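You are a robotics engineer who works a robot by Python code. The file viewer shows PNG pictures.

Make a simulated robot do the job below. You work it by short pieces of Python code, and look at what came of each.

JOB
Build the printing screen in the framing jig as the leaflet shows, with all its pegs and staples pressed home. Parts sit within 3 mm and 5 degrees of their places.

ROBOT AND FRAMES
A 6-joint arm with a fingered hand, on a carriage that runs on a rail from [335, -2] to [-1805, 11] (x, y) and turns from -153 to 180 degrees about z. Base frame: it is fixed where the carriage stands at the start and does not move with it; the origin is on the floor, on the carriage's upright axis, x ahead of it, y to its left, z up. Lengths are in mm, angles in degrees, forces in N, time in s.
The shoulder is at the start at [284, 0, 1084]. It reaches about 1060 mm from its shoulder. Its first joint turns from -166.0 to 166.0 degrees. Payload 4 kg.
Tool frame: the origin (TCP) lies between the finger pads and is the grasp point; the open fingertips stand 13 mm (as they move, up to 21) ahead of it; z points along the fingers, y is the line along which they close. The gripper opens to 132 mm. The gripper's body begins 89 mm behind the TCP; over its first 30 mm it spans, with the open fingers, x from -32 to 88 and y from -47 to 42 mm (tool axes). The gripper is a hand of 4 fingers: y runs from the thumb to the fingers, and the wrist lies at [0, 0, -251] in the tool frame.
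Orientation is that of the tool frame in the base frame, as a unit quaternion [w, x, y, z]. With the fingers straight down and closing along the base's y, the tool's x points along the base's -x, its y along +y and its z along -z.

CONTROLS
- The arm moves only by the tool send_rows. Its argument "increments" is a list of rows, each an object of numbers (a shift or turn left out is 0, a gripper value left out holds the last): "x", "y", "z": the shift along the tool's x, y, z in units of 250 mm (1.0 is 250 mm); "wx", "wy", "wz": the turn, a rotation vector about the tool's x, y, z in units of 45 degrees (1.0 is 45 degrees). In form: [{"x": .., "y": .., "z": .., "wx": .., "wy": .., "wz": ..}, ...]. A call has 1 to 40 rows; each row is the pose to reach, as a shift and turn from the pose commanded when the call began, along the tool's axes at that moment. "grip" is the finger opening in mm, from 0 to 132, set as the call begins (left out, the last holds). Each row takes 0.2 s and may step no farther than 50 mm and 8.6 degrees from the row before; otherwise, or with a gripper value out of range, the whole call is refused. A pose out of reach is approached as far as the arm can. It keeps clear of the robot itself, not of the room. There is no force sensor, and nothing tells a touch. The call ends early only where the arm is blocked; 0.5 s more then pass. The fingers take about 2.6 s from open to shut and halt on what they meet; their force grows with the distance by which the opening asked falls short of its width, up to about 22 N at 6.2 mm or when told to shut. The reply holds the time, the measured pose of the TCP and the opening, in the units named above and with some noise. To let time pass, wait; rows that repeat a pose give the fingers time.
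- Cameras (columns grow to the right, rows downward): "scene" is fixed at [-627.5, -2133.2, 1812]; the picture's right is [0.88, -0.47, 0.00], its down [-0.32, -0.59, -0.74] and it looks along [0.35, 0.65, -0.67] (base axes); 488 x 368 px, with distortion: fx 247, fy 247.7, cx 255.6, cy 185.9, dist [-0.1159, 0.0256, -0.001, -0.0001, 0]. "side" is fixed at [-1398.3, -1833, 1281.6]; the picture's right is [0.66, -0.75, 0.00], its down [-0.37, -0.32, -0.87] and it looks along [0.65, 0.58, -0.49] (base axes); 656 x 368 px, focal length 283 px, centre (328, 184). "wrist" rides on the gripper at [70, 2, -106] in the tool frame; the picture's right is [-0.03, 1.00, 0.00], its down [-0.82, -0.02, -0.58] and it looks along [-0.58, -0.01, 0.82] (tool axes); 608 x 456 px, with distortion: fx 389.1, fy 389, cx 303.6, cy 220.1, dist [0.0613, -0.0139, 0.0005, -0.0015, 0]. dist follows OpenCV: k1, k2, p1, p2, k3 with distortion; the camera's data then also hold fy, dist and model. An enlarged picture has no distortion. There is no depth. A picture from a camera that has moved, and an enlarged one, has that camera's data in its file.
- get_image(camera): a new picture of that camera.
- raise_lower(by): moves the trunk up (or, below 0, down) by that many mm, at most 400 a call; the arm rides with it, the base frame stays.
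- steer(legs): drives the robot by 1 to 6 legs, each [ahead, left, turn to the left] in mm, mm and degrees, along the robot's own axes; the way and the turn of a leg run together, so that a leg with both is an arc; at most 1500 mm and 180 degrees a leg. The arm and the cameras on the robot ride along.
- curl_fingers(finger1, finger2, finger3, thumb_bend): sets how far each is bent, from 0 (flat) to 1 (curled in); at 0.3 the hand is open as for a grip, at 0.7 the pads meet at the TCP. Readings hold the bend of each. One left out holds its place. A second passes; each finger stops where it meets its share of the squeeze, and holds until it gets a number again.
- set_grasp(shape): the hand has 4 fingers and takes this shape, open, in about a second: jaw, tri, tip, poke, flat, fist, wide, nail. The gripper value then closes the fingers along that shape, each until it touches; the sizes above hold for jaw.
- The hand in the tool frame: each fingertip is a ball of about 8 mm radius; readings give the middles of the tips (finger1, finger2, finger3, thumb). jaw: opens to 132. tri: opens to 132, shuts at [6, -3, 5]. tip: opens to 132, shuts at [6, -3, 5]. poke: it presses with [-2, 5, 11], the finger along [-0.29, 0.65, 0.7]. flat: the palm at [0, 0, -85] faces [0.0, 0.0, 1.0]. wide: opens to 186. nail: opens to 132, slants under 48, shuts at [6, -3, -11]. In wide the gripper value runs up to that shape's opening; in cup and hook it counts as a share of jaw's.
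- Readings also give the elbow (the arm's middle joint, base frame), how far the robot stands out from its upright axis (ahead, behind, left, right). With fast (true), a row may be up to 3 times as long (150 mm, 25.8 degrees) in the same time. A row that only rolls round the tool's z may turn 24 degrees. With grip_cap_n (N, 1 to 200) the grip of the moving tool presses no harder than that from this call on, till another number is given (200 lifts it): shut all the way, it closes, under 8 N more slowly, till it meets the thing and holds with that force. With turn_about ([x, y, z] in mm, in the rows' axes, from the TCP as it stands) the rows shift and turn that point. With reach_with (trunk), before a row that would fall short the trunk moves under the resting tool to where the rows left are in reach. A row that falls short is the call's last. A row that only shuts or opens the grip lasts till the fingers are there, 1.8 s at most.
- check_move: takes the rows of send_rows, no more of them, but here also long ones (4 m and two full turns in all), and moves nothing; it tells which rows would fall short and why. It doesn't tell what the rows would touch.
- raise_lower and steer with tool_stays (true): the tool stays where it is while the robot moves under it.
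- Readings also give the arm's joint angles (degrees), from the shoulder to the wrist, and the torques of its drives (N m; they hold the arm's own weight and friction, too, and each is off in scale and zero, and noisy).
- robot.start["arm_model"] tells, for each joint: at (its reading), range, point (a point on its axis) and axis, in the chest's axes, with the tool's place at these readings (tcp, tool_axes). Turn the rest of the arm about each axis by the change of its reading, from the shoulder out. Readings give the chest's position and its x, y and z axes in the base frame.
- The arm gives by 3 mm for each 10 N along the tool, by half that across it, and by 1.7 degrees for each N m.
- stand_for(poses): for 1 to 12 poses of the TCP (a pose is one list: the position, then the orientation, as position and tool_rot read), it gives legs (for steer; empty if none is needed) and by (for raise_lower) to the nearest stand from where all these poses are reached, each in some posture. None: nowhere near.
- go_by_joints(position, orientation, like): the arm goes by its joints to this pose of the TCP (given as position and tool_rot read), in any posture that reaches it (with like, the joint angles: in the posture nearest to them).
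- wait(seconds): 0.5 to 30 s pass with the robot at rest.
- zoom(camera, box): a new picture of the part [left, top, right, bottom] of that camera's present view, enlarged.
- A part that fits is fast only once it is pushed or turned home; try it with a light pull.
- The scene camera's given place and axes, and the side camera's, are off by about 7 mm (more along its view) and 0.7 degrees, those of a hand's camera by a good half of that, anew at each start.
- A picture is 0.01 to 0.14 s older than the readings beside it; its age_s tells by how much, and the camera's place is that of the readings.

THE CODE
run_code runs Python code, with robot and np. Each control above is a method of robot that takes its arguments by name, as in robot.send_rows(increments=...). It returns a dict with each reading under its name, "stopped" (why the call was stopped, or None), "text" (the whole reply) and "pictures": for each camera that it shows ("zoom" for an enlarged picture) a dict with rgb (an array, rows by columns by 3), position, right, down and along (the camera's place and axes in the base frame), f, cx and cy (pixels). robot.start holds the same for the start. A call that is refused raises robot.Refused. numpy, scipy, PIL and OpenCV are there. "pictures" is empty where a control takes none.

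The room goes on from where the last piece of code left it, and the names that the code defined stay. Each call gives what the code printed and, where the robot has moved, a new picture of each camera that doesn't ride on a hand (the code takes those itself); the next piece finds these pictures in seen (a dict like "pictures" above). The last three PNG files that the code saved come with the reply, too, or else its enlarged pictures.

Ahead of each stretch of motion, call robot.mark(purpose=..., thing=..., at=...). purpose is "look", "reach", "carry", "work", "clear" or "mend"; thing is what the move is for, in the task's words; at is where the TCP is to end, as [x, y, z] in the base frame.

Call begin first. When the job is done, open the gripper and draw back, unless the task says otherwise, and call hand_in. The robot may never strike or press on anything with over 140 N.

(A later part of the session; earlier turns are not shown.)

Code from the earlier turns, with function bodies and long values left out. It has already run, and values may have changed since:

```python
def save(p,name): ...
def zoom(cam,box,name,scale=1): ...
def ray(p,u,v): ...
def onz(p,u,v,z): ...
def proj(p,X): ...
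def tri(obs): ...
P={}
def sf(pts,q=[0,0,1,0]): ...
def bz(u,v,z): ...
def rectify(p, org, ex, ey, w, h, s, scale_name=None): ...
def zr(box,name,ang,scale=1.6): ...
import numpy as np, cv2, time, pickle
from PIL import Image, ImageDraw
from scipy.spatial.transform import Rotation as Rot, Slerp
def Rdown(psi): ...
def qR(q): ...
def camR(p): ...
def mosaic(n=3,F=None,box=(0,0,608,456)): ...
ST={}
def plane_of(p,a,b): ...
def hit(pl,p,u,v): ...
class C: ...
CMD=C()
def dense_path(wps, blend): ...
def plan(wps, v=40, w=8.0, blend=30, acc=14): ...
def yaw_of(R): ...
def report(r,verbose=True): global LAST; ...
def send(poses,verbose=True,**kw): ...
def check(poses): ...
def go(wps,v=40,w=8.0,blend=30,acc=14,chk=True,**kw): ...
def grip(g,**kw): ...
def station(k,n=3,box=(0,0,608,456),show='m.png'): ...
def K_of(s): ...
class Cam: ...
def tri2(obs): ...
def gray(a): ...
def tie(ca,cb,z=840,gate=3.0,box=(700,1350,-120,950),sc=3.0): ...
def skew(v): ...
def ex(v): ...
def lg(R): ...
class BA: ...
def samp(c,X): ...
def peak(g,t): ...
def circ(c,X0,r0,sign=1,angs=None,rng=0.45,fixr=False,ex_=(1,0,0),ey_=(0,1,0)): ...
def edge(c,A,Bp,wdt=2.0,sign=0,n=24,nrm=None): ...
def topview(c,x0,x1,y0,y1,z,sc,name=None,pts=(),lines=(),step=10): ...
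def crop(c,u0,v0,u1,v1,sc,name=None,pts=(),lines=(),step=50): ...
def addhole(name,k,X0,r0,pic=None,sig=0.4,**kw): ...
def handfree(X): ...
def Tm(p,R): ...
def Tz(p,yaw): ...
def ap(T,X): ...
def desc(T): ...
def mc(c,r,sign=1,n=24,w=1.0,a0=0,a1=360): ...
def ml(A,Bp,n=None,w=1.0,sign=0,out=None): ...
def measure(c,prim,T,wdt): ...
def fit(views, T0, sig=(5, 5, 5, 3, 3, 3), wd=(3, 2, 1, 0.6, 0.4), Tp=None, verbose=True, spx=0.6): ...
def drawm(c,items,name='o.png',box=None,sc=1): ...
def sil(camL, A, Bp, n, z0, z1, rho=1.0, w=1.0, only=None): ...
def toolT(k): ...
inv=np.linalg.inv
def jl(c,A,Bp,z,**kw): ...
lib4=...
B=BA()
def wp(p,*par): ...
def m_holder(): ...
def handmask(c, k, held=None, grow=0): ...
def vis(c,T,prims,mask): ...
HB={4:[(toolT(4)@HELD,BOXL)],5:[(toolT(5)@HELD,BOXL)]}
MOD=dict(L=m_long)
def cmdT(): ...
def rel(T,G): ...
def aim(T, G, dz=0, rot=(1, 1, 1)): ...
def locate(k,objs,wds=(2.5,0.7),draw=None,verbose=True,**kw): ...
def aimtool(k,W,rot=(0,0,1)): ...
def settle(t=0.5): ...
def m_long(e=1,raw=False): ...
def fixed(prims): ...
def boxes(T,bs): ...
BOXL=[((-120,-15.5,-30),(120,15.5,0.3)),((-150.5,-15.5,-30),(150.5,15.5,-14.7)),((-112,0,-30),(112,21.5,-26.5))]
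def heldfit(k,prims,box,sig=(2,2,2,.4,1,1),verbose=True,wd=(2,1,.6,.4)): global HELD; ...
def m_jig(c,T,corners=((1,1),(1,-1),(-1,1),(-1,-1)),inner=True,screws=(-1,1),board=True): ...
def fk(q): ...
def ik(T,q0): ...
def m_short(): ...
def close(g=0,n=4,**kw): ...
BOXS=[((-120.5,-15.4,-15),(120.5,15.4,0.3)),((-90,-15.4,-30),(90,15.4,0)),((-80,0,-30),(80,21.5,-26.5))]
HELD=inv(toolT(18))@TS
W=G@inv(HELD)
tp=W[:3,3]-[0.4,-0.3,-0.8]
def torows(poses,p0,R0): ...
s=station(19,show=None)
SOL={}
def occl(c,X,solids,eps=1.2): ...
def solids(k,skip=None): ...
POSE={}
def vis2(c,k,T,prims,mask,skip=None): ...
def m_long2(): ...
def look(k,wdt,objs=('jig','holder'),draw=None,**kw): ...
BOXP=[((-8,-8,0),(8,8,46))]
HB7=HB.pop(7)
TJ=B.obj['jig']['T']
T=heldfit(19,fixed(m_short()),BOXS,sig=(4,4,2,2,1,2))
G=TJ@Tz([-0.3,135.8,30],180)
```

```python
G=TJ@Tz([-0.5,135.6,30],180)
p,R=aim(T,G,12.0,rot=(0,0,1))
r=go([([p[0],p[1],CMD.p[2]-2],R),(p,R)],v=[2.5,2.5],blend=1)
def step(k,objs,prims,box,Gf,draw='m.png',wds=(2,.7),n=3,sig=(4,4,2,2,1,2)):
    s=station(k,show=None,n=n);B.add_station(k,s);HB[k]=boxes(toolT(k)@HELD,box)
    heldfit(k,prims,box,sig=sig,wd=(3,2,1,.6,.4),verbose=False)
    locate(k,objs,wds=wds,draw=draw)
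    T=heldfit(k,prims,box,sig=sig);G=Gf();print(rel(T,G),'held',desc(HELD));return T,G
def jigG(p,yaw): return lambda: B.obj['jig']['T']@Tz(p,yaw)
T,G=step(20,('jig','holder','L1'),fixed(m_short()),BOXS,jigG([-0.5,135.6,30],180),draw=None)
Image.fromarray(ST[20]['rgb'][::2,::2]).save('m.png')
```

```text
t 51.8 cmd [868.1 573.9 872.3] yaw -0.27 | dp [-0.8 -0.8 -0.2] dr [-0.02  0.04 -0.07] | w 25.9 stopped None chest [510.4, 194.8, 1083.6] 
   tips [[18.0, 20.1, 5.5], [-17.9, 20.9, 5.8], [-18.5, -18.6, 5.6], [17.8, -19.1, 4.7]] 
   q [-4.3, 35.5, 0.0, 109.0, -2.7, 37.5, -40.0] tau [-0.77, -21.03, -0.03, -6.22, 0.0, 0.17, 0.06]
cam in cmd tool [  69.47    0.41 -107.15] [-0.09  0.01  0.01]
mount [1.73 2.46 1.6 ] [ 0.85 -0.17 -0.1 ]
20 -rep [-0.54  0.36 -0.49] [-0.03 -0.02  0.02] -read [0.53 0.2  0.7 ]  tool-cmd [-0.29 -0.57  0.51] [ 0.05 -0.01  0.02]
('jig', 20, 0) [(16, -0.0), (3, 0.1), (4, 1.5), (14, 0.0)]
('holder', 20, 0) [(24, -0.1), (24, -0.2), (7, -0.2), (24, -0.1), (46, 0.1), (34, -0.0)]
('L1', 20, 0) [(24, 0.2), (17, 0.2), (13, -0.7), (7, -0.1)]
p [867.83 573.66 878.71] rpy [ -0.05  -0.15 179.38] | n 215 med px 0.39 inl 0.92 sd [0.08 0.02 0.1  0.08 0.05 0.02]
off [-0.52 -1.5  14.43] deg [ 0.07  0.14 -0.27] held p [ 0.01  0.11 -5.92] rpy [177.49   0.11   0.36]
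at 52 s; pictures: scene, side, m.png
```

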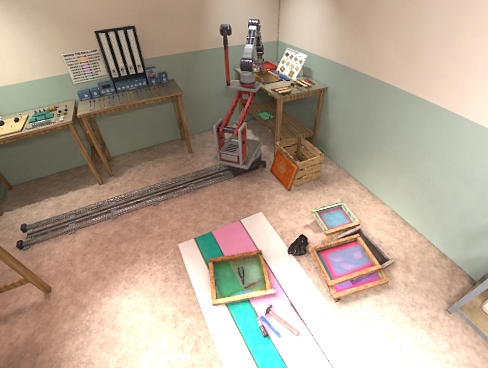

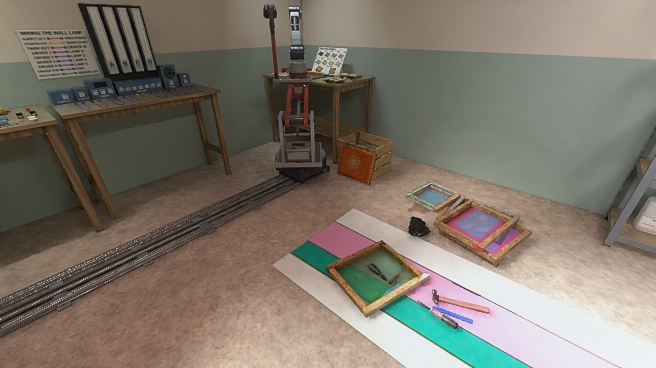

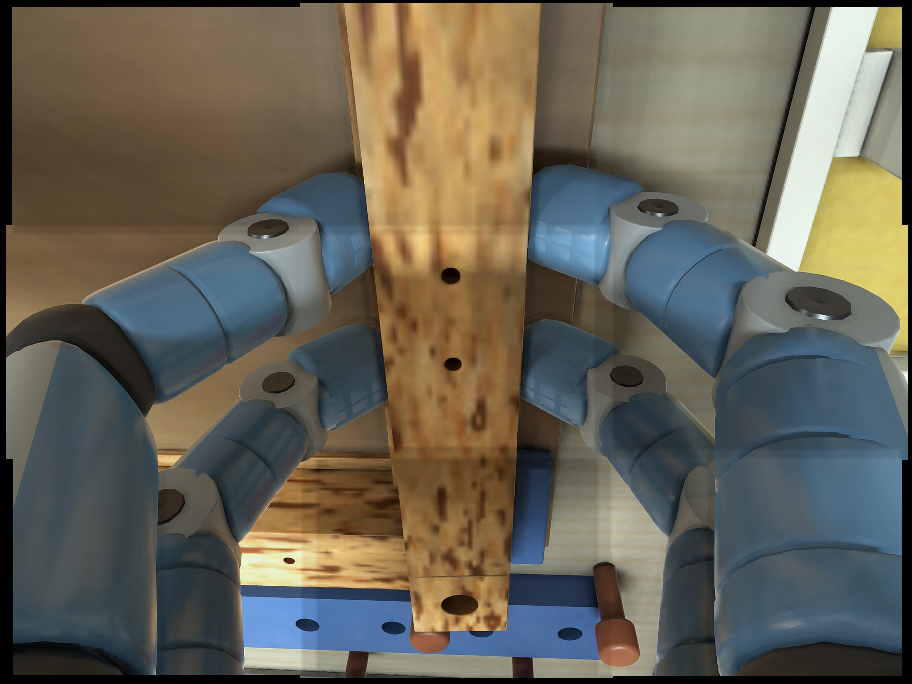

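```python
robot.mark(purpose='mend',thing='first short frame bar',at=[868.4,575.7,872.3])
r=go([(CMD.p+[0.3,1.7,0],ex(np.radians([0,0,0.1]))@CMD.R)],v=1.0)
T,G=step(21,('jig','holder','L1'),fixed(m_short()),BOXS,jigG([-0.5,135.6,30],180),draw=None)
Image.fromarray(ST[21]['rgb'][::3,::3]).save('m.png')
```

```text
t 52.6 cmd [868.4 575.6 872.3] yaw -0.17 | dp [-0.1  0.   0.1] dr [-0.02  0.04 -0.17] | w 25.9 stopped None chest [510.5, 194.8, 1083.5] 
   tips [[18.0, 20.1, 5.5], [-17.9, 20.9, 5.8], [-17.8, -19.2, 3.7], [17.8, -19.1, 4.7]] 
   q [-4.4, 35.8, 0.0, 108.5, -2.7, 37.7, -39.9] tau [-0.96, -22.68, 0.18, -5.92, -0.07, 0.08, 0.08]
cam in cmd tool [  68.66    0.75 -106.77] [-0.04  0.07  0.18]
mount [1.76 2.64 1.29] [ 0.84 -0.18 -0.1 ]
21 -rep [-0.59  0.65 -0.68] [-0.04 -0.04  0.07] -read [ 0.52 -0.23 -0.22]  tool-cmd [ 0.39 -0.21 -0.11] [ 0.    0.02 -0.11]
('jig', 21, 0) [(16, -0.0), (3, 0.2), (4, 0.2), (15, -0.1)]
('holder', 21, 0) [(24, -0.1), (24, -0.2), (6, -0.2), (24, -0.2), (45, 0.1), (35, 0.1)]
('L1', 21, 0) [(24, 0.1), (17, 0.1), (13, -0.8), (6, -0.2)]
p [868.76 575.74 878.4 ] rpy [ -0.04   0.04 179.36] | n 215 med px 0.39 inl 0.94 sd [0.08 0.02 0.1  0.08 0.05 0.02]
off [ 0.36  0.6  13.7 ] deg [ 0.05 -0.05 -0.29] held p [ 0.07  0.1  -6.23] rpy [177.45  -0.11   0.36]
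at 53 s; pictures: scene, side, m.png
```

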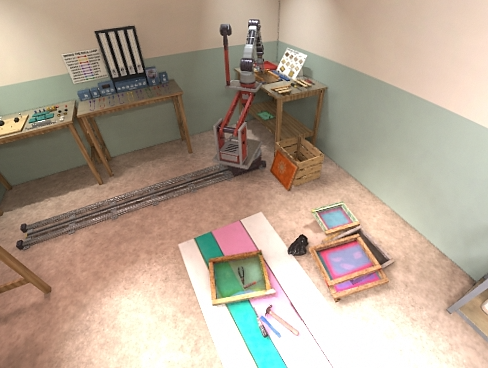

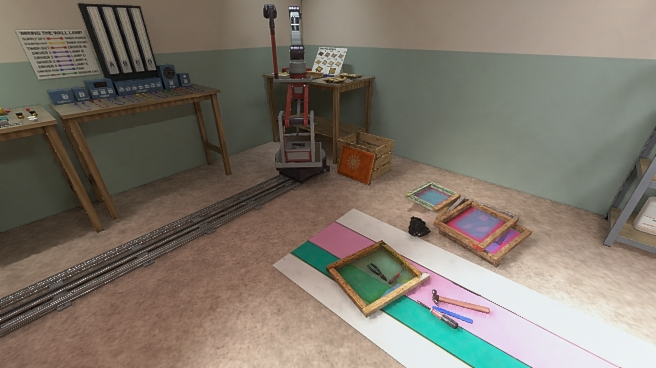

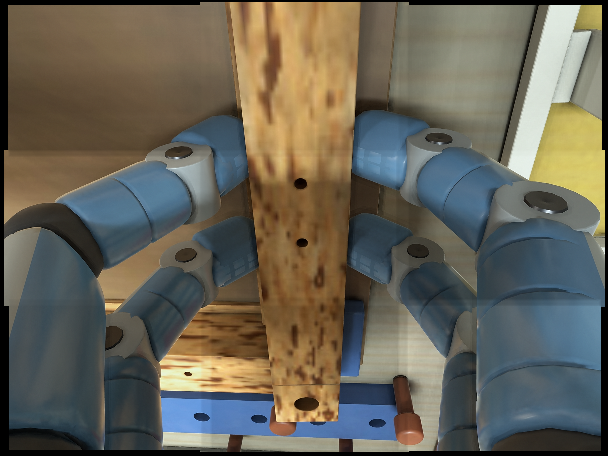

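```python
robot.mark(purpose='carry',thing='first short frame bar',at=[868.3,574.7,857.8])
Rn=ex(np.radians([0,0,0.15]))@CMD.R
r=go([(CMD.p+[-0.1,-0.9,-1.5],Rn),(CMD.p+[-0.1,-0.9,-8],Rn)],v=[1.2,2.5],blend=0.5)
T,G=step(22,('jig','holder','L1'),fixed(m_short()),BOXS,jigG([-0.5,135.6,30],180),draw=None)
if T[2,3]-G[2,3]<8:
    r=go([(CMD.p+[0,0,-(T[2,3]-G[2,3])-1.2],CMD.R)],v=2.5)
    T,G=step(23,('jig','holder','L1'),fixed(m_short()),BOXS,jigG([-0.5,135.6,30],180),draw=None)
Image.fromarray(ST[max(ST)]['rgb'][::2,::2]).save('m.png')
```

```text
t 53.8 cmd [868.3 574.7 864.3] yaw -0.02 | dp [-1.1  0.9  0.3] dr [-0.02  0.04 -0.21] | w 25.9 stopped None chest [510.5, 194.8, 1083.5] 
   tips [[18.0, 20.1, 5.5], [-17.9, 20.9, 5.8], [-17.8, -19.2, 3.7], [17.8, -19.1, 4.7]] 
   q [-4.4, 36.3, 0.0, 109.0, -2.8, 36.6, -39.8] tau [-0.73, -22.65, -0.13, -6.13, -0.09, 0.12, 0.11]
cam in cmd tool [  69.55    2.13 -106.83] [-0.1   0.03  0.21]
mount [1.71 2.12 2.01] [ 0.83 -0.18 -0.11]
22 -rep [-0.48 -0.96 -0.28] [-0.06 -0.05 -0.03] -read [ 0.82 -1.44  0.04]  tool-cmd [-0.31 -0.51  0.35] [ 0.04 -0.03 -0.24]
('jig', 22, 0) [(16, 0.0), (2, -0.1), (3, 3.2), (14, -0.2)]
('holder', 22, 0) [(24, -0.1), (24, -0.2), (24, -0.1), (24, -0.2), (40, 0.1), (34, 0.0)]
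('L1', 22, 0) [(24, 0.6), (17, 0.4), (15, -0.6), (8, -0.4)]
p [867.95 574.47 869.99] rpy [ -0.04   0.14 179.47] | n 217 med px 0.39 inl 0.94 sd [0.08 0.02 0.1  0.08 0.05 0.02]
off [-0.44 -0.74  6.15] deg [ 0.05 -0.15 -0.18] held p [ 0.07  0.08 -5.36] rpy [177.5   -0.17   0.28]
t 54.7 cmd [868.3 574.7 856.9] yaw -0.02 | dp [ 0.4 -1.   2.2] dr [ 0.1  -0.07 -0.32] | w 26.0 stopped None chest [510.4, 194.6, 1083.7] 
   tips [[18.0, 20.1, 5.5], [-17.9, 20.9, 5.8], [-17.6, -19.3, 4.4], [17.8, -19.1, 4.7]] 
   q [-4.4, 37.0, 0.0, 109.0, -2.7, 35.8, -39.9] tau [-0.69, -20.31, 0.14, -5.54, 0.15, -0.07, 0.06]
cam in cmd tool [  69.95    0.1  -107.39] [-0.08  0.02  0.23]
mount [1.74 2.38 1.59] [ 0.83 -0.18 -0.1 ]
23 -rep [0.24 1.04 0.44] [ 0.05 -0.06 -0.02] -read [-0.33  0.6  -0.43]  tool-cmd [ 0.05 -0.37  1.74] [ 0.13 -0.05 -0.25]
('jig', 23, 0) [(16, 0.0), (4, 0.1), (4, 3.3), (4, 2.2), (16, 0.0)]
('holder', 23, 0) [(24, -0.1), (24, -0.1), (24, -0.2), (24, -0.2), None, (41, 0.0)]
('L1', 23, 0) [(24, 0.5), (16, 0.5), (15, -0.6), (9, 0.0), (6, -3.7), (8, -0.3)]
p [868.33 574.48 864.81] rpy [ -0.01  -0.11 179.38] | n 217 med px 0.38 inl 0.95 sd [0.08 0.02 0.1  0.08 0.05 0.02]
off [-0.07 -0.7   0.49] deg [ 0.02  0.1  -0.26] held p [ 0.05 -0.08 -6.14] rpy [177.61   0.11   0.33]
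at 55 s; pictures: scene, side, m.png
```

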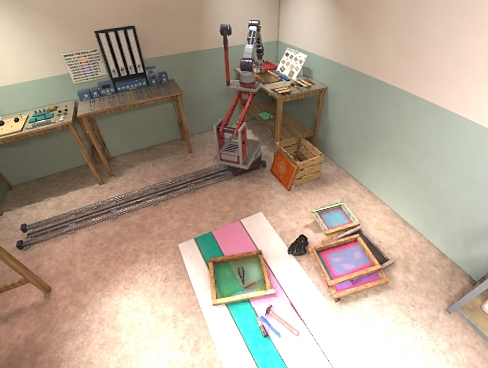

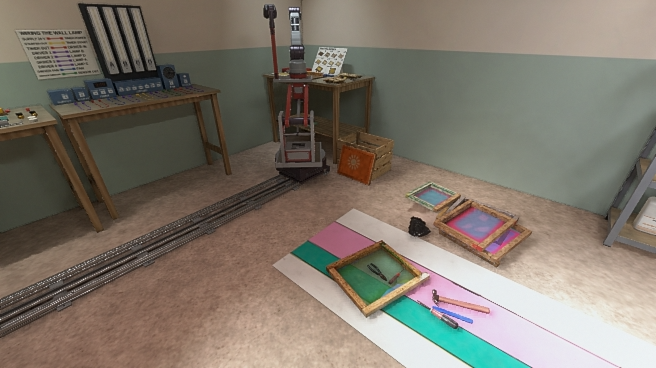

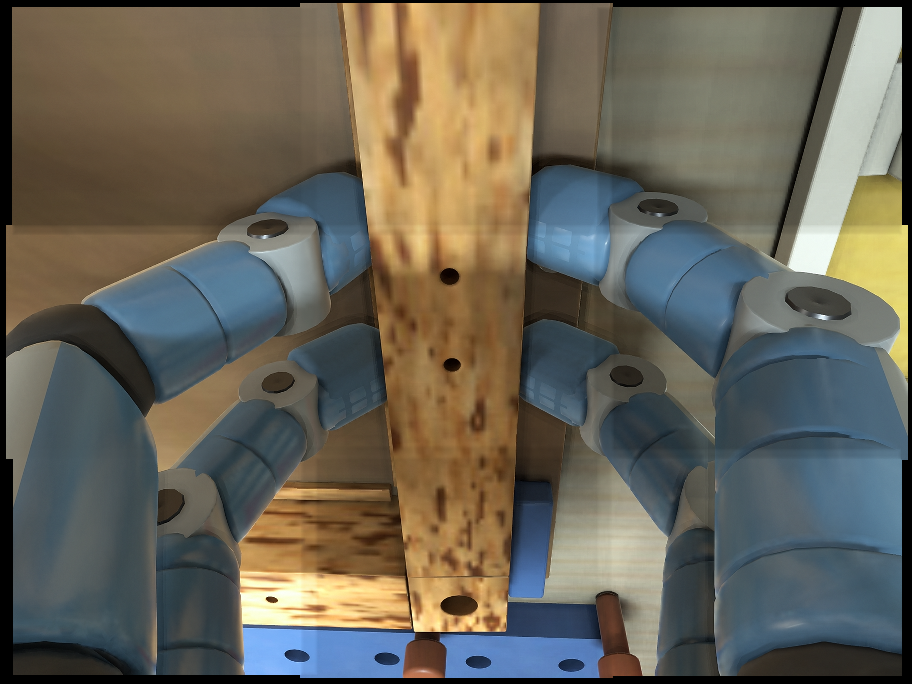

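```python
B.m0=B.m.copy()
print(B.levz,B.pts['l1a'],B.pts['l1b'])
zs=B.pts['l1a'][2]
c0=B.C(0,P['w0a'])
for uv in [(680,166),(824,164),(667,697),(547,698),(648,420),(629,493),(408,170),(551,170),(440,700),(321,701),(398,424),(385,497)]:
    print(uv,c0.onz((uv[0]/2-.25,uv[1]/2-.25),zs))
print(c0.onz((770/2-.25,825/2-.25),B.levz['bartop']),ap(B.obj['S2@0']['T'],[105,0,0]))
c=B.C(17)
topview(c,760,930,-30,90,zs,6,'t1.png');
topview(B.C(2),820,930,-30,90,zs,6,'t2.png');
```

```text
{'bartop': np.float64(851.9996521494515)} [1086.64  143.49  853.49] [1086.42  121.49  853.63]
(680, 166) [730.43 -20.09 853.49]
(824, 164) [730.67  11.52 853.49]
(667, 697) [889.63  11.11 853.49]
(547, 698) [889.3  -20.72 853.49]
(648, 420) [799.07 -12.8  853.49]
(629, 493) [821.06 -12.87 853.49]
(408, 170) [730.02 -79.96 853.49]
(551, 170) [730.76 -48.36 853.49]
(440, 700) [889.41 -49.08 853.49]
(321, 701) [889.08 -80.74 853.49]
(398, 424) [798.89 -72.69 853.49]
(385, 497) [820.95 -72.85 853.49]
[940.53  51.27 852.  ] [941.32  51.6  851.98]
at 55 s; pictures: t1.png, t2.png
```

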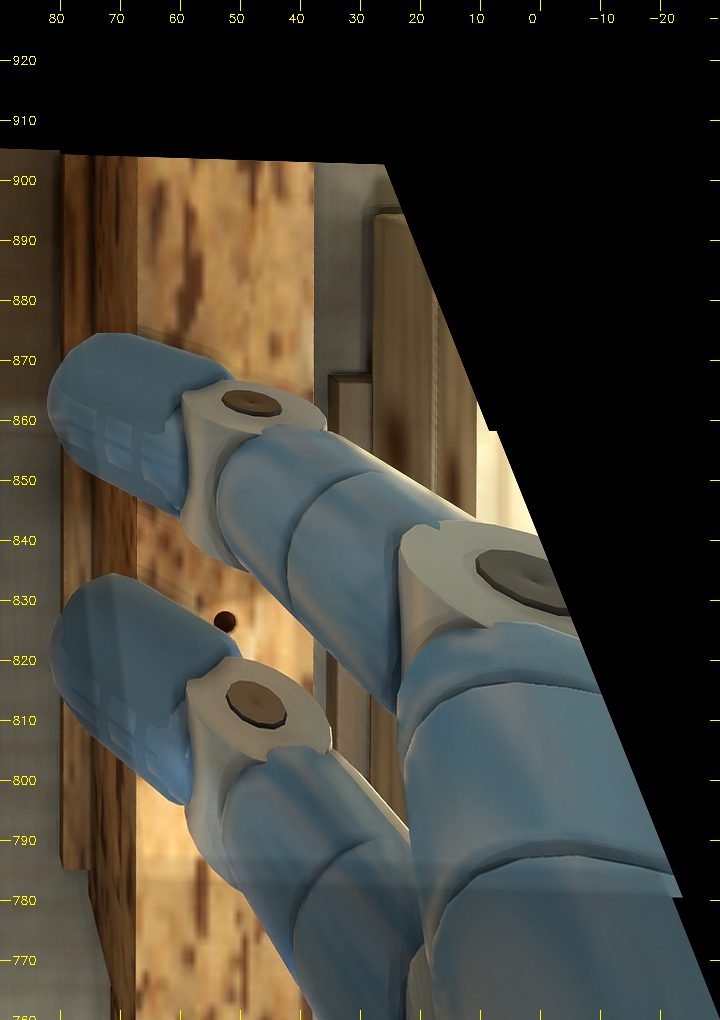

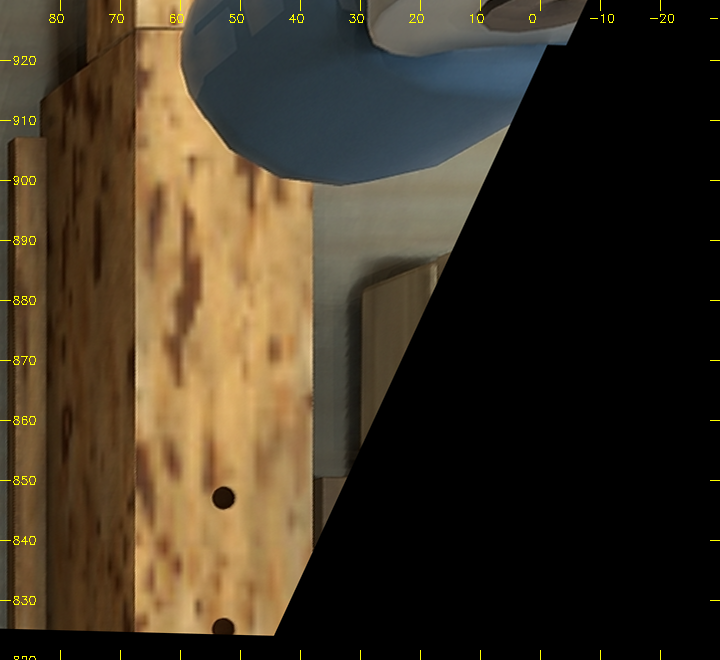

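```python
lib4=lib4.replace("sg=np.r_[[2.5]*3,[np.radians(0.3)]*3];put(s.m/sg,range(6),np.diag(1/sg))","sg=np.r_[[1,0.2,0.15],[np.radians(0.5)]*3];put((s.m-np.r_[1.7,2.3,1.8,0,0,0])/sg,range(6),np.diag(1/sg))")
old=B.__dict__;exec(lib4);B=BA();B.__dict__.update(old)
B.obj['S1']=dict(T=T.copy(),lev=('bartop',12,0.2));B.obj['S1']['T'][:3,:3]=Tz([0,0,0],179.38)[:3,:3]
robot.mark(purpose='clear',thing='first short frame bar',at=list((CMD.p+[0,0,50]).round(1)))
r=grip(41)
s=station(24,show=None);B.add_station(24,s);SOL['S1']=(BOXS,24,1e9)
locate(24,('jig','holder','L1','S1'),wds=(1.5,.7))
TJ=B.obj['jig']['T']
def frame():
    TJ=B.obj['jig']['T']
    for n,(p,a) in dict(L1=([105,0,30],90),L2=([-105,0,30],-90),S1=([0,135,30],180),S2=([0,-135,30],0)).items():
        if n in B.obj: print(n,rel(B.obj[n]['T'],TJ@Tz(p,a)))
frame()
TS=B.obj['S2@0']['T'];W=TS@Tm([0,3.0,-3.0],Rdown(0));tp=W[:3,3]-[0.4,-0.5,-0.6]
robot.mark(purpose='reach',thing='second short frame bar',at=list(tp.round(1)))
r=go([(CMD.p+[0,0,65],CMD.R),([852,310,945],W[:3,:3]),(tp+[0,0,75],W[:3,:3]),(tp+[0,0,24],W[:3,:3])],v=[22,42,36,14],blend=35)
s=station(25);B.add_station(25,s)
locate(25,('S2@0',));TS=B.obj['S2@0']['T'];print(desc(inv(TS)@toolT(25)))
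```

```text
t 55.9 cmd [868.3 574.7 856.9] yaw -0.02 | dp [-0.6 -1.6 -1.7] dr [-0.13  0.05  0.25] | w 42.0 stopped None chest [510.5, 194.8, 1083.5] 
   tips [[18.7, 28.7, 5.2], [-18.0, 27.6, 5.7], [-18.6, -28.0, 4.6], [18.3, -28.0, 5.6]] 
   q [-4.4, 37.2, 0.0, 109.2, -2.8, 35.5, -40.3] tau [-0.85, -22.08, 0.24, -5.99, -0.09, 0.1, 0.05]
cam in cmd tool [  70.75    0.49 -105.31] [-0.16  0.08 -0.24]
mount [1.76 2.27 1.79] [ 0.82 -0.19 -0.11]
24 -rep [ 0.58 -0.41 -0.12] [-0.06 -0.11  0.  ] -read [0.22 0.61 0.79]  tool-cmd [-0.4  -0.96 -0.95] [ 0.11 -0.03  0.24]
('jig', 24, 0) [(16, -0.0), (3, 0.0), (4, 3.4), (2, -3.1), (19, -0.2)]
('holder', 24, 0) [(24, -0.1), (24, -0.1), (24, -0.1), (18, -0.1), (13, -0.1)]
('L1', 24, 0) [(24, 0.6), (17, 0.5), (17, -0.6), (9, 1.2), (11, -0.2)]
('S1', 24, 0) [(24, 0.1), (24, 0.1), (24, 0.1), (42, -0.3), (39, 0.4), (9, -0.1), (31, -0.1)]
L1 off [ 0.15 -0.28 -0.17] deg [0.02 0.   0.11]
L2 off [-0.92  0.56 -0.4 ] deg [ 0.   -0.02  0.03]
S1 off [-0.33 -0.77 -0.28] deg [ 0.01 -0.01 -0.17]
t 60.3 cmd [836.   55.3 873.4] yaw -0.14 | dp [-0.3 -0.1  1.9] dr [-0.   -0.11  0.03] | w 42.4 stopped None chest [510.5, 194.8, 1083.6] 
   tips [[18.7, 28.7, 5.2], [-18.0, 27.6, 5.7], [-18.6, -28.0, 4.6], [18.6, -29.6, 5.0]] 
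   q [66.2, 20.7, 0.0, 139.5, 0.2, 19.7, -113.1] tau [-0.97, -15.13, 0.24, -4.41, 0.06, 0.19, 0.06]
cam in cmd tool [  69.97    0.79 -107.95] [-0.04 -0.08 -0.15]
mount [1.79 2.27 1.79] [ 0.82 -0.19 -0.11]
25 -rep [ 0.12  0.68 -0.08] [ 0.01 -0.01  0.04] -read [ 0.3   0.45 -0.17]  tool-cmd [0.03 0.31 1.78] [ 0.06 -0.09  0.19]
('S2@0', 25, 0) [(17, 1.0), (12, -2.1), (17, 0.2), (22, -2.3), (34, 1.2), (9, 1.0), (4, -1.6)]
p [-0.33  3.86 23.38] rpy [ 179.94    0.1  -179.78]
at 60 s; pictures: scene, side, m.png
```

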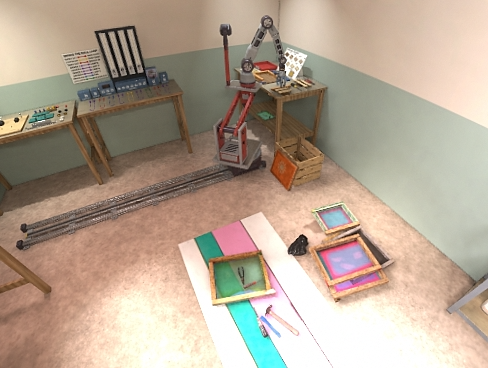

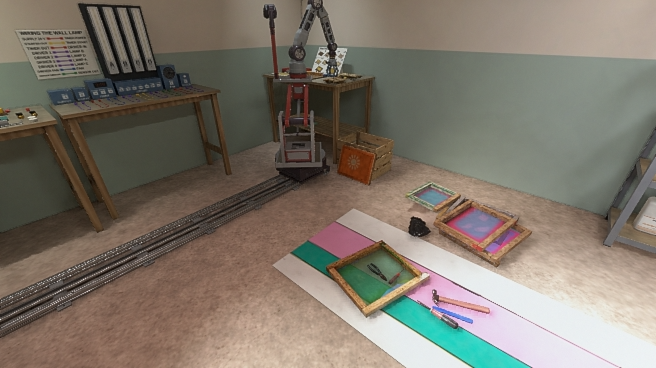

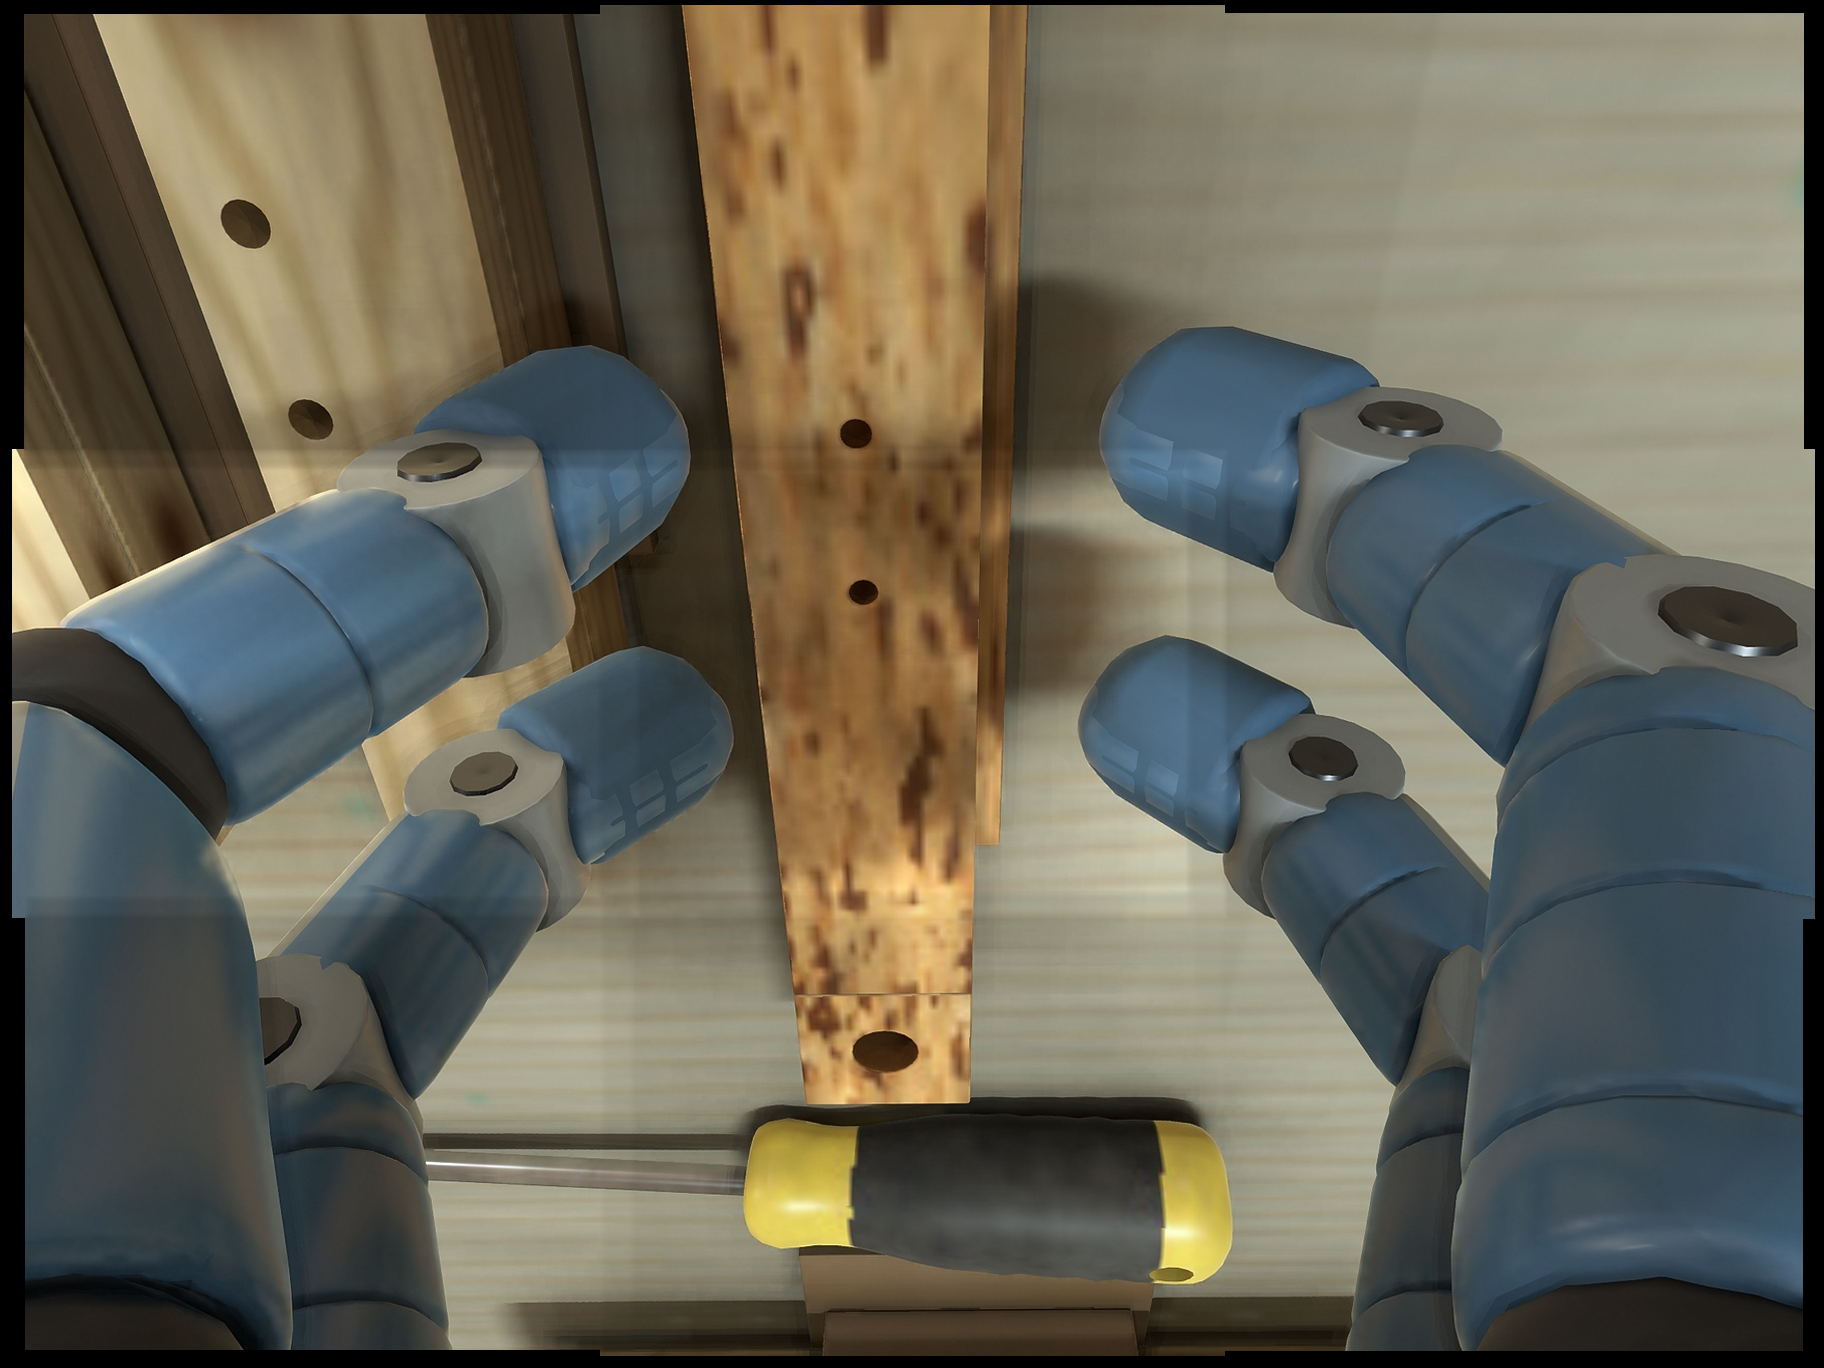

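```python
B.eo.pop(('S2@0',25,0));B.eo.pop(('S2@0',18,0));B.solve(it=6,verbose=False)
TS2=fit([(B.C(25),fixed(m_short()))],TS,sig=(3,3,.6,.1,.1,2),wd=(3,2,1,.6,.4));print(rel(TS2,TS),desc(inv(TS2)@toolT(25)))
W=TS2@Tm([0,2.8,-3.0],Rdown(0));p,R=aimtool(25,W);p[2]=W[2,3]+0.5;print(p)
r=go([(p,CMD.R)],v=8)
r=close()
s=station(26,show=None);B.add_station(26,s)
HELD=inv(toolT(26))@TS2
T=heldfit(26,fixed(m_short()),BOXS,wd=(4,2,1,.6,.4),sig=(4,4,2,2,1,2));print(desc(HELD),rel(T,TS2))
drawm(B.C(26),[(T,fixed(m_short()))],None);Image.fromarray(s['rgb'][::2,::2]).save('m.png')
```

```text
p [836.09  49.72 851.72] rpy [-0.05  0.05 -0.46] | n 215 med px 0.18 inl 1.00 sd [0.07 0.02 0.12 0.07 0.05 0.02]
off [-0.23 -2.07 -0.03] deg [-0.06  0.05 -0.28] p [-0.36  5.27 23.52] rpy [ 179.9     0.13 -179.53]
[836.28  52.85 849.22]
t 61.5 cmd [836.3  52.8 849.2] yaw -0.14 | dp [ 0.2 -1.1  1.4] dr [-0.   -0.11  0.03] | w 42.4 stopped None chest [510.4, 194.8, 1083.6] 
   tips [[18.7, 28.7, 5.2], [-18.0, 27.6, 5.7], [-18.6, -28.0, 4.6], [18.6, -29.6, 5.0]] 
   q [66.8, 24.8, 0.0, 139.4, 0.2, 15.6, -113.7] tau [-1.17, -15.93, 0.05, -3.49, -0.11, -0.01, 0.08]
t 63.3 cmd [836.3  52.8 849.2] yaw -0.14 | dp [ 0.2 -1.1  1.1] dr [-0.   -0.11  0.03] | w 28.0 stopped None chest [510.5, 194.8, 1083.5] 
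   tips [[17.8, 18.9, 4.4], [-17.8, 17.8, 4.2], [-18.1, -21.1, 3.1], [18.6, -19.7, 3.7]] 
   q [66.8, 24.9, 0.0, 139.4, 0.3, 15.6, -113.7] tau [-0.95, -16.29, -0.09, -3.84, -0.04, 0.1, 0.07]
cam in cmd tool [  70.08   -0.72 -105.48] [-0.08 -0.09 -0.08]
p [835.41  50.   851.16] rpy [ 0.18  0.06 -0.54] | n 204 med px 0.21 inl 0.94 sd [0.07 0.01 0.1  0.11 0.04 0.02]
p [ 0.65 -0.89 -2.55] rpy [-179.9    -0.15 -179.52] off [-0.67  0.27 -0.56] deg [ 0.24  0.01 -0.08]
at 63 s; pictures: scene, side, m.png
```

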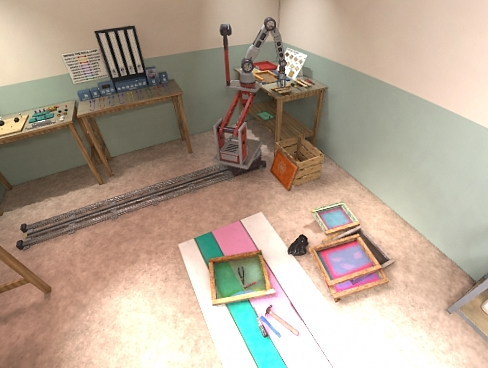

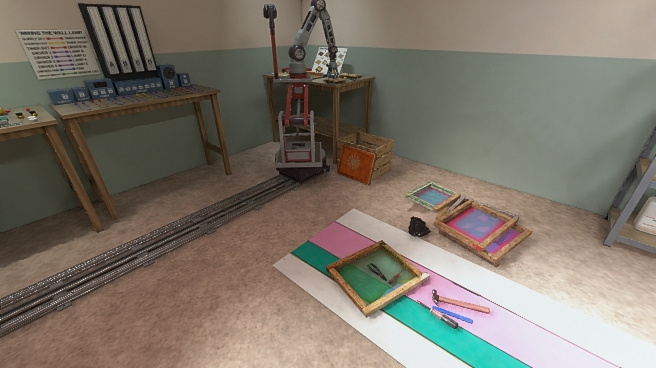

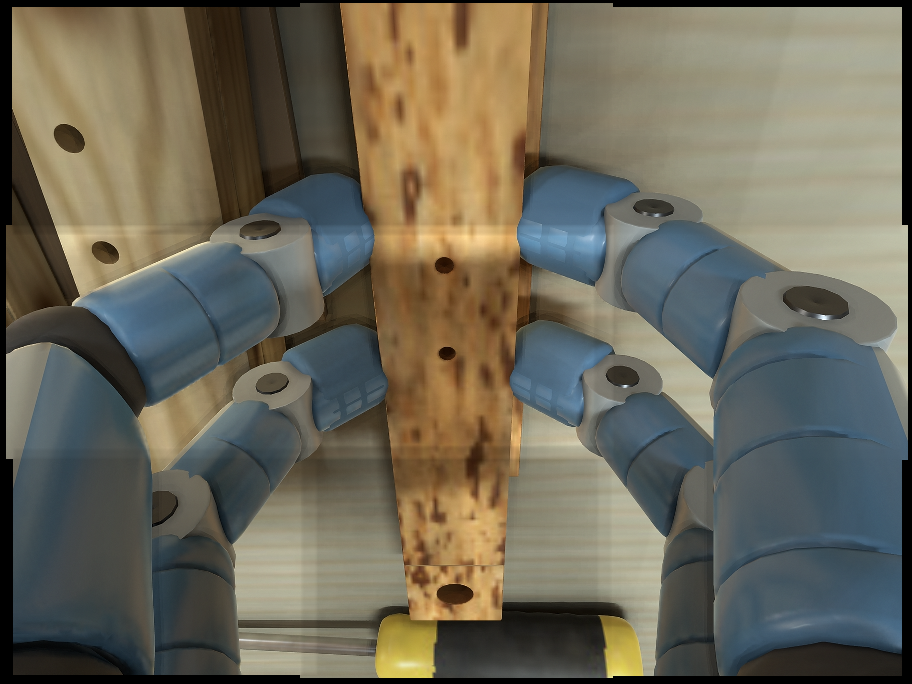

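```python
TJ=B.obj['jig']['T'];G=TJ@Tz([-0.2,-136.5,30],-0.1)
W=G@inv(HELD);psi=yaw_of(W[:3,:3]);tp=W[:3,3]-[0.3,-0.3,-0.6]
robot.mark(purpose='carry',thing='second short frame bar',at=list(tp.round(1)))
r=go([(CMD.p+[0,0,75],CMD.R),(tp+[0,0,68],Rdown(psi)),(tp+[0,0,20],Rdown(psi))],v=[22,34,12],blend=30)
T,G=step(27,('jig','holder','L1'),fixed(m_short()),BOXS,jigG([-0.2,-135.2,30],-0.1));frame()
```

```text
t 66.7 cmd [867.4 304.4 882.2] yaw 0.03 | dp [ 0.6 -0.9  1.2] dr [ 0.    0.   -0.14] | w 28.0 stopped None chest [510.5, 194.8, 1083.6] 
   tips [[17.8, 18.9, 4.4], [-17.8, 17.8, 4.2], [-18.1, -21.1, 3.1], [18.6, -19.7, 3.7]] 
   q [26.1, 21.3, 0.0, 135.9, 0.0, 22.7, -72.8] tau [-0.42, -16.15, 0.06, -5.13, 0.05, 0.12, 0.03]
cam in cmd tool [  69.3     0.1  -107.04] [-0.09 -0.08  0.06]
mount [1.95 2.3  1.8 ] [ 0.83 -0.2  -0.1 ]
27 -rep [-0.19  0.92 -0.19] [-0.01  0.02 -0.03] -read [-0.28  0.51 -0.52]  tool-cmd [ 0.31 -0.42  0.72] [ 0.09 -0.06 -0.09]
('jig', 27, 0) [(16, -0.3), (17, -0.1)]
('holder', 27, 0) [(46, -0.1), (33, 0.0), (13, 1.0)]
('L1', 27, 0) [(7, 0.4), (17, 0.2), (11, -0.6), (2, 1.1)]
p [867.22 303.12 885.44] rpy [ 0.23  0.09 -0.54] | n 201 med px 0.22 inl 0.96 sd [0.07 0.01 0.1  0.1  0.04 0.02]
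off [ 0.15 -1.35 21.33] deg [ 0.25  0.08 -0.09] held p [ 0.49 -0.89 -2.57] rpy [-179.86   -0.15 -179.52]
L1 off [ 0.14 -0.25 -0.18] deg [0.03 0.01 0.1 ]
L2 off [-0.91  0.45 -0.41] deg [ 0.01 -0.02  0.01]
S1 off [-0.3  -0.73 -0.28] deg [ 0.01 -0.   -0.18]
at 67 s; pictures: scene, side, m.png
```

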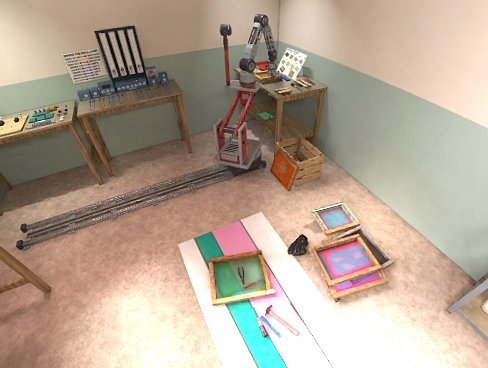

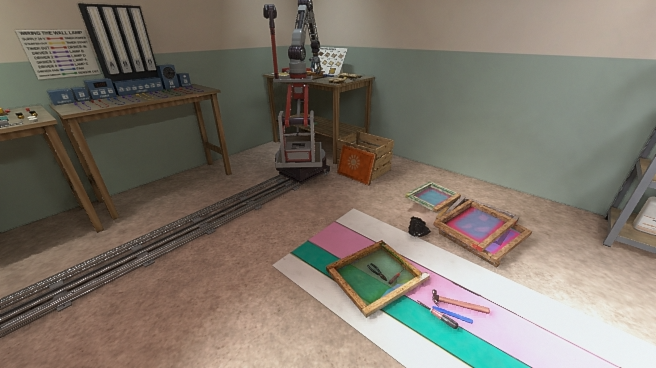

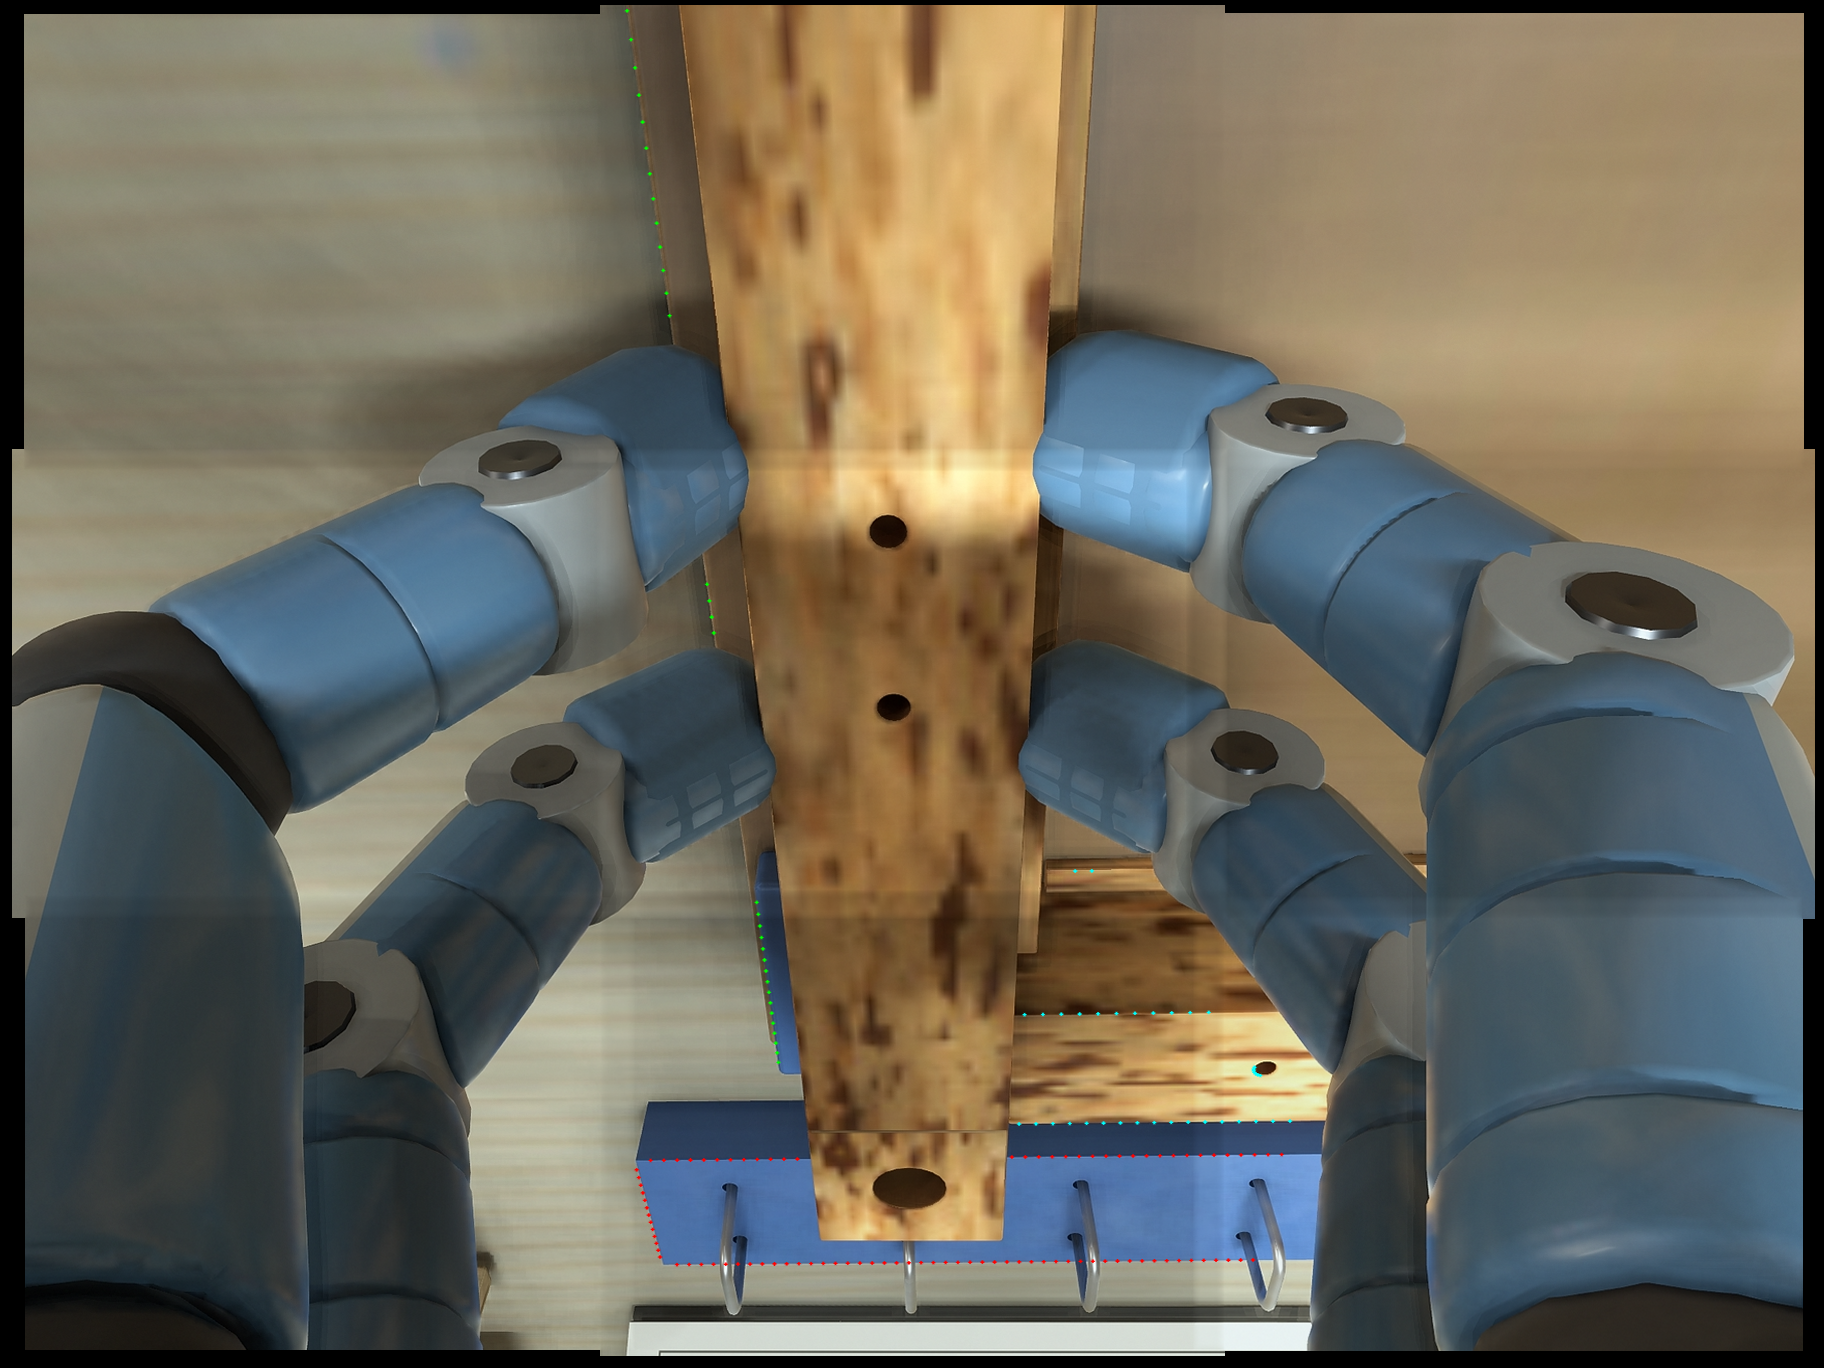

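```python
r=go([(CMD.p+[0,0,-9.3],CMD.R)],v=3)
T,G=step(28,('jig','holder','L1'),fixed(m_short()),BOXS,jigG([-0.2,-135.2,30],-0.1),draw=None)
Image.fromarray(ST[max(ST)]['rgb'][::3,::3]).save('m.png')
```

```text
t 67.8 cmd [867.4 304.4 872.9] yaw 0.03 | dp [ 0.1 -1.4 -0.3] dr [ 0.   -0.11 -0.14] | w 28.0 stopped None chest [510.6, 194.9, 1083.5] 
   tips [[17.8, 18.9, 4.4], [-17.8, 17.8, 4.2], [-18.1, -21.1, 3.1], [18.6, -19.7, 3.7]] 
   q [26.0, 22.7, 0.0, 136.2, 0.0, 21.0, -72.7] tau [-0.65, -16.21, 0.31, -4.6, -0.04, 0.09, 0.05]
cam in cmd tool [  69.9     0.4  -105.74] [-0.18 -0.09  0.07]
mount [1.98 2.29 1.8 ] [ 0.83 -0.2  -0.1 ]
28 -rep [-0.17  0.86  0.09] [-0.04 -0.   -0.01] -read [-0.31  1.35 -0.01]  tool-cmd [-0.21 -0.08 -0.27] [ 0.14 -0.09 -0.08]
('jig', 28, 0) [(16, -0.2), (15, -0.1)]
('holder', 28, 0) [(45, -0.1), (32, -0.1), (13, 0.7)]
('L1', 28, 0) [(24, 0.1), (15, 0.0), (12, -0.7), (5, 0.8), (9, 2.4)]
p [866.68 303.48 875.16] rpy [ 0.29  0.06 -0.54] | n 200 med px 0.19 inl 0.94 sd [0.07 0.01 0.1  0.11 0.04 0.02]
off [-0.4  -0.92 11.08] deg [ 0.31  0.05 -0.09] held p [ 0.5  -0.86 -2.57] rpy [-179.85   -0.15 -179.52]
at 68 s; pictures: scene, side, m.png
```

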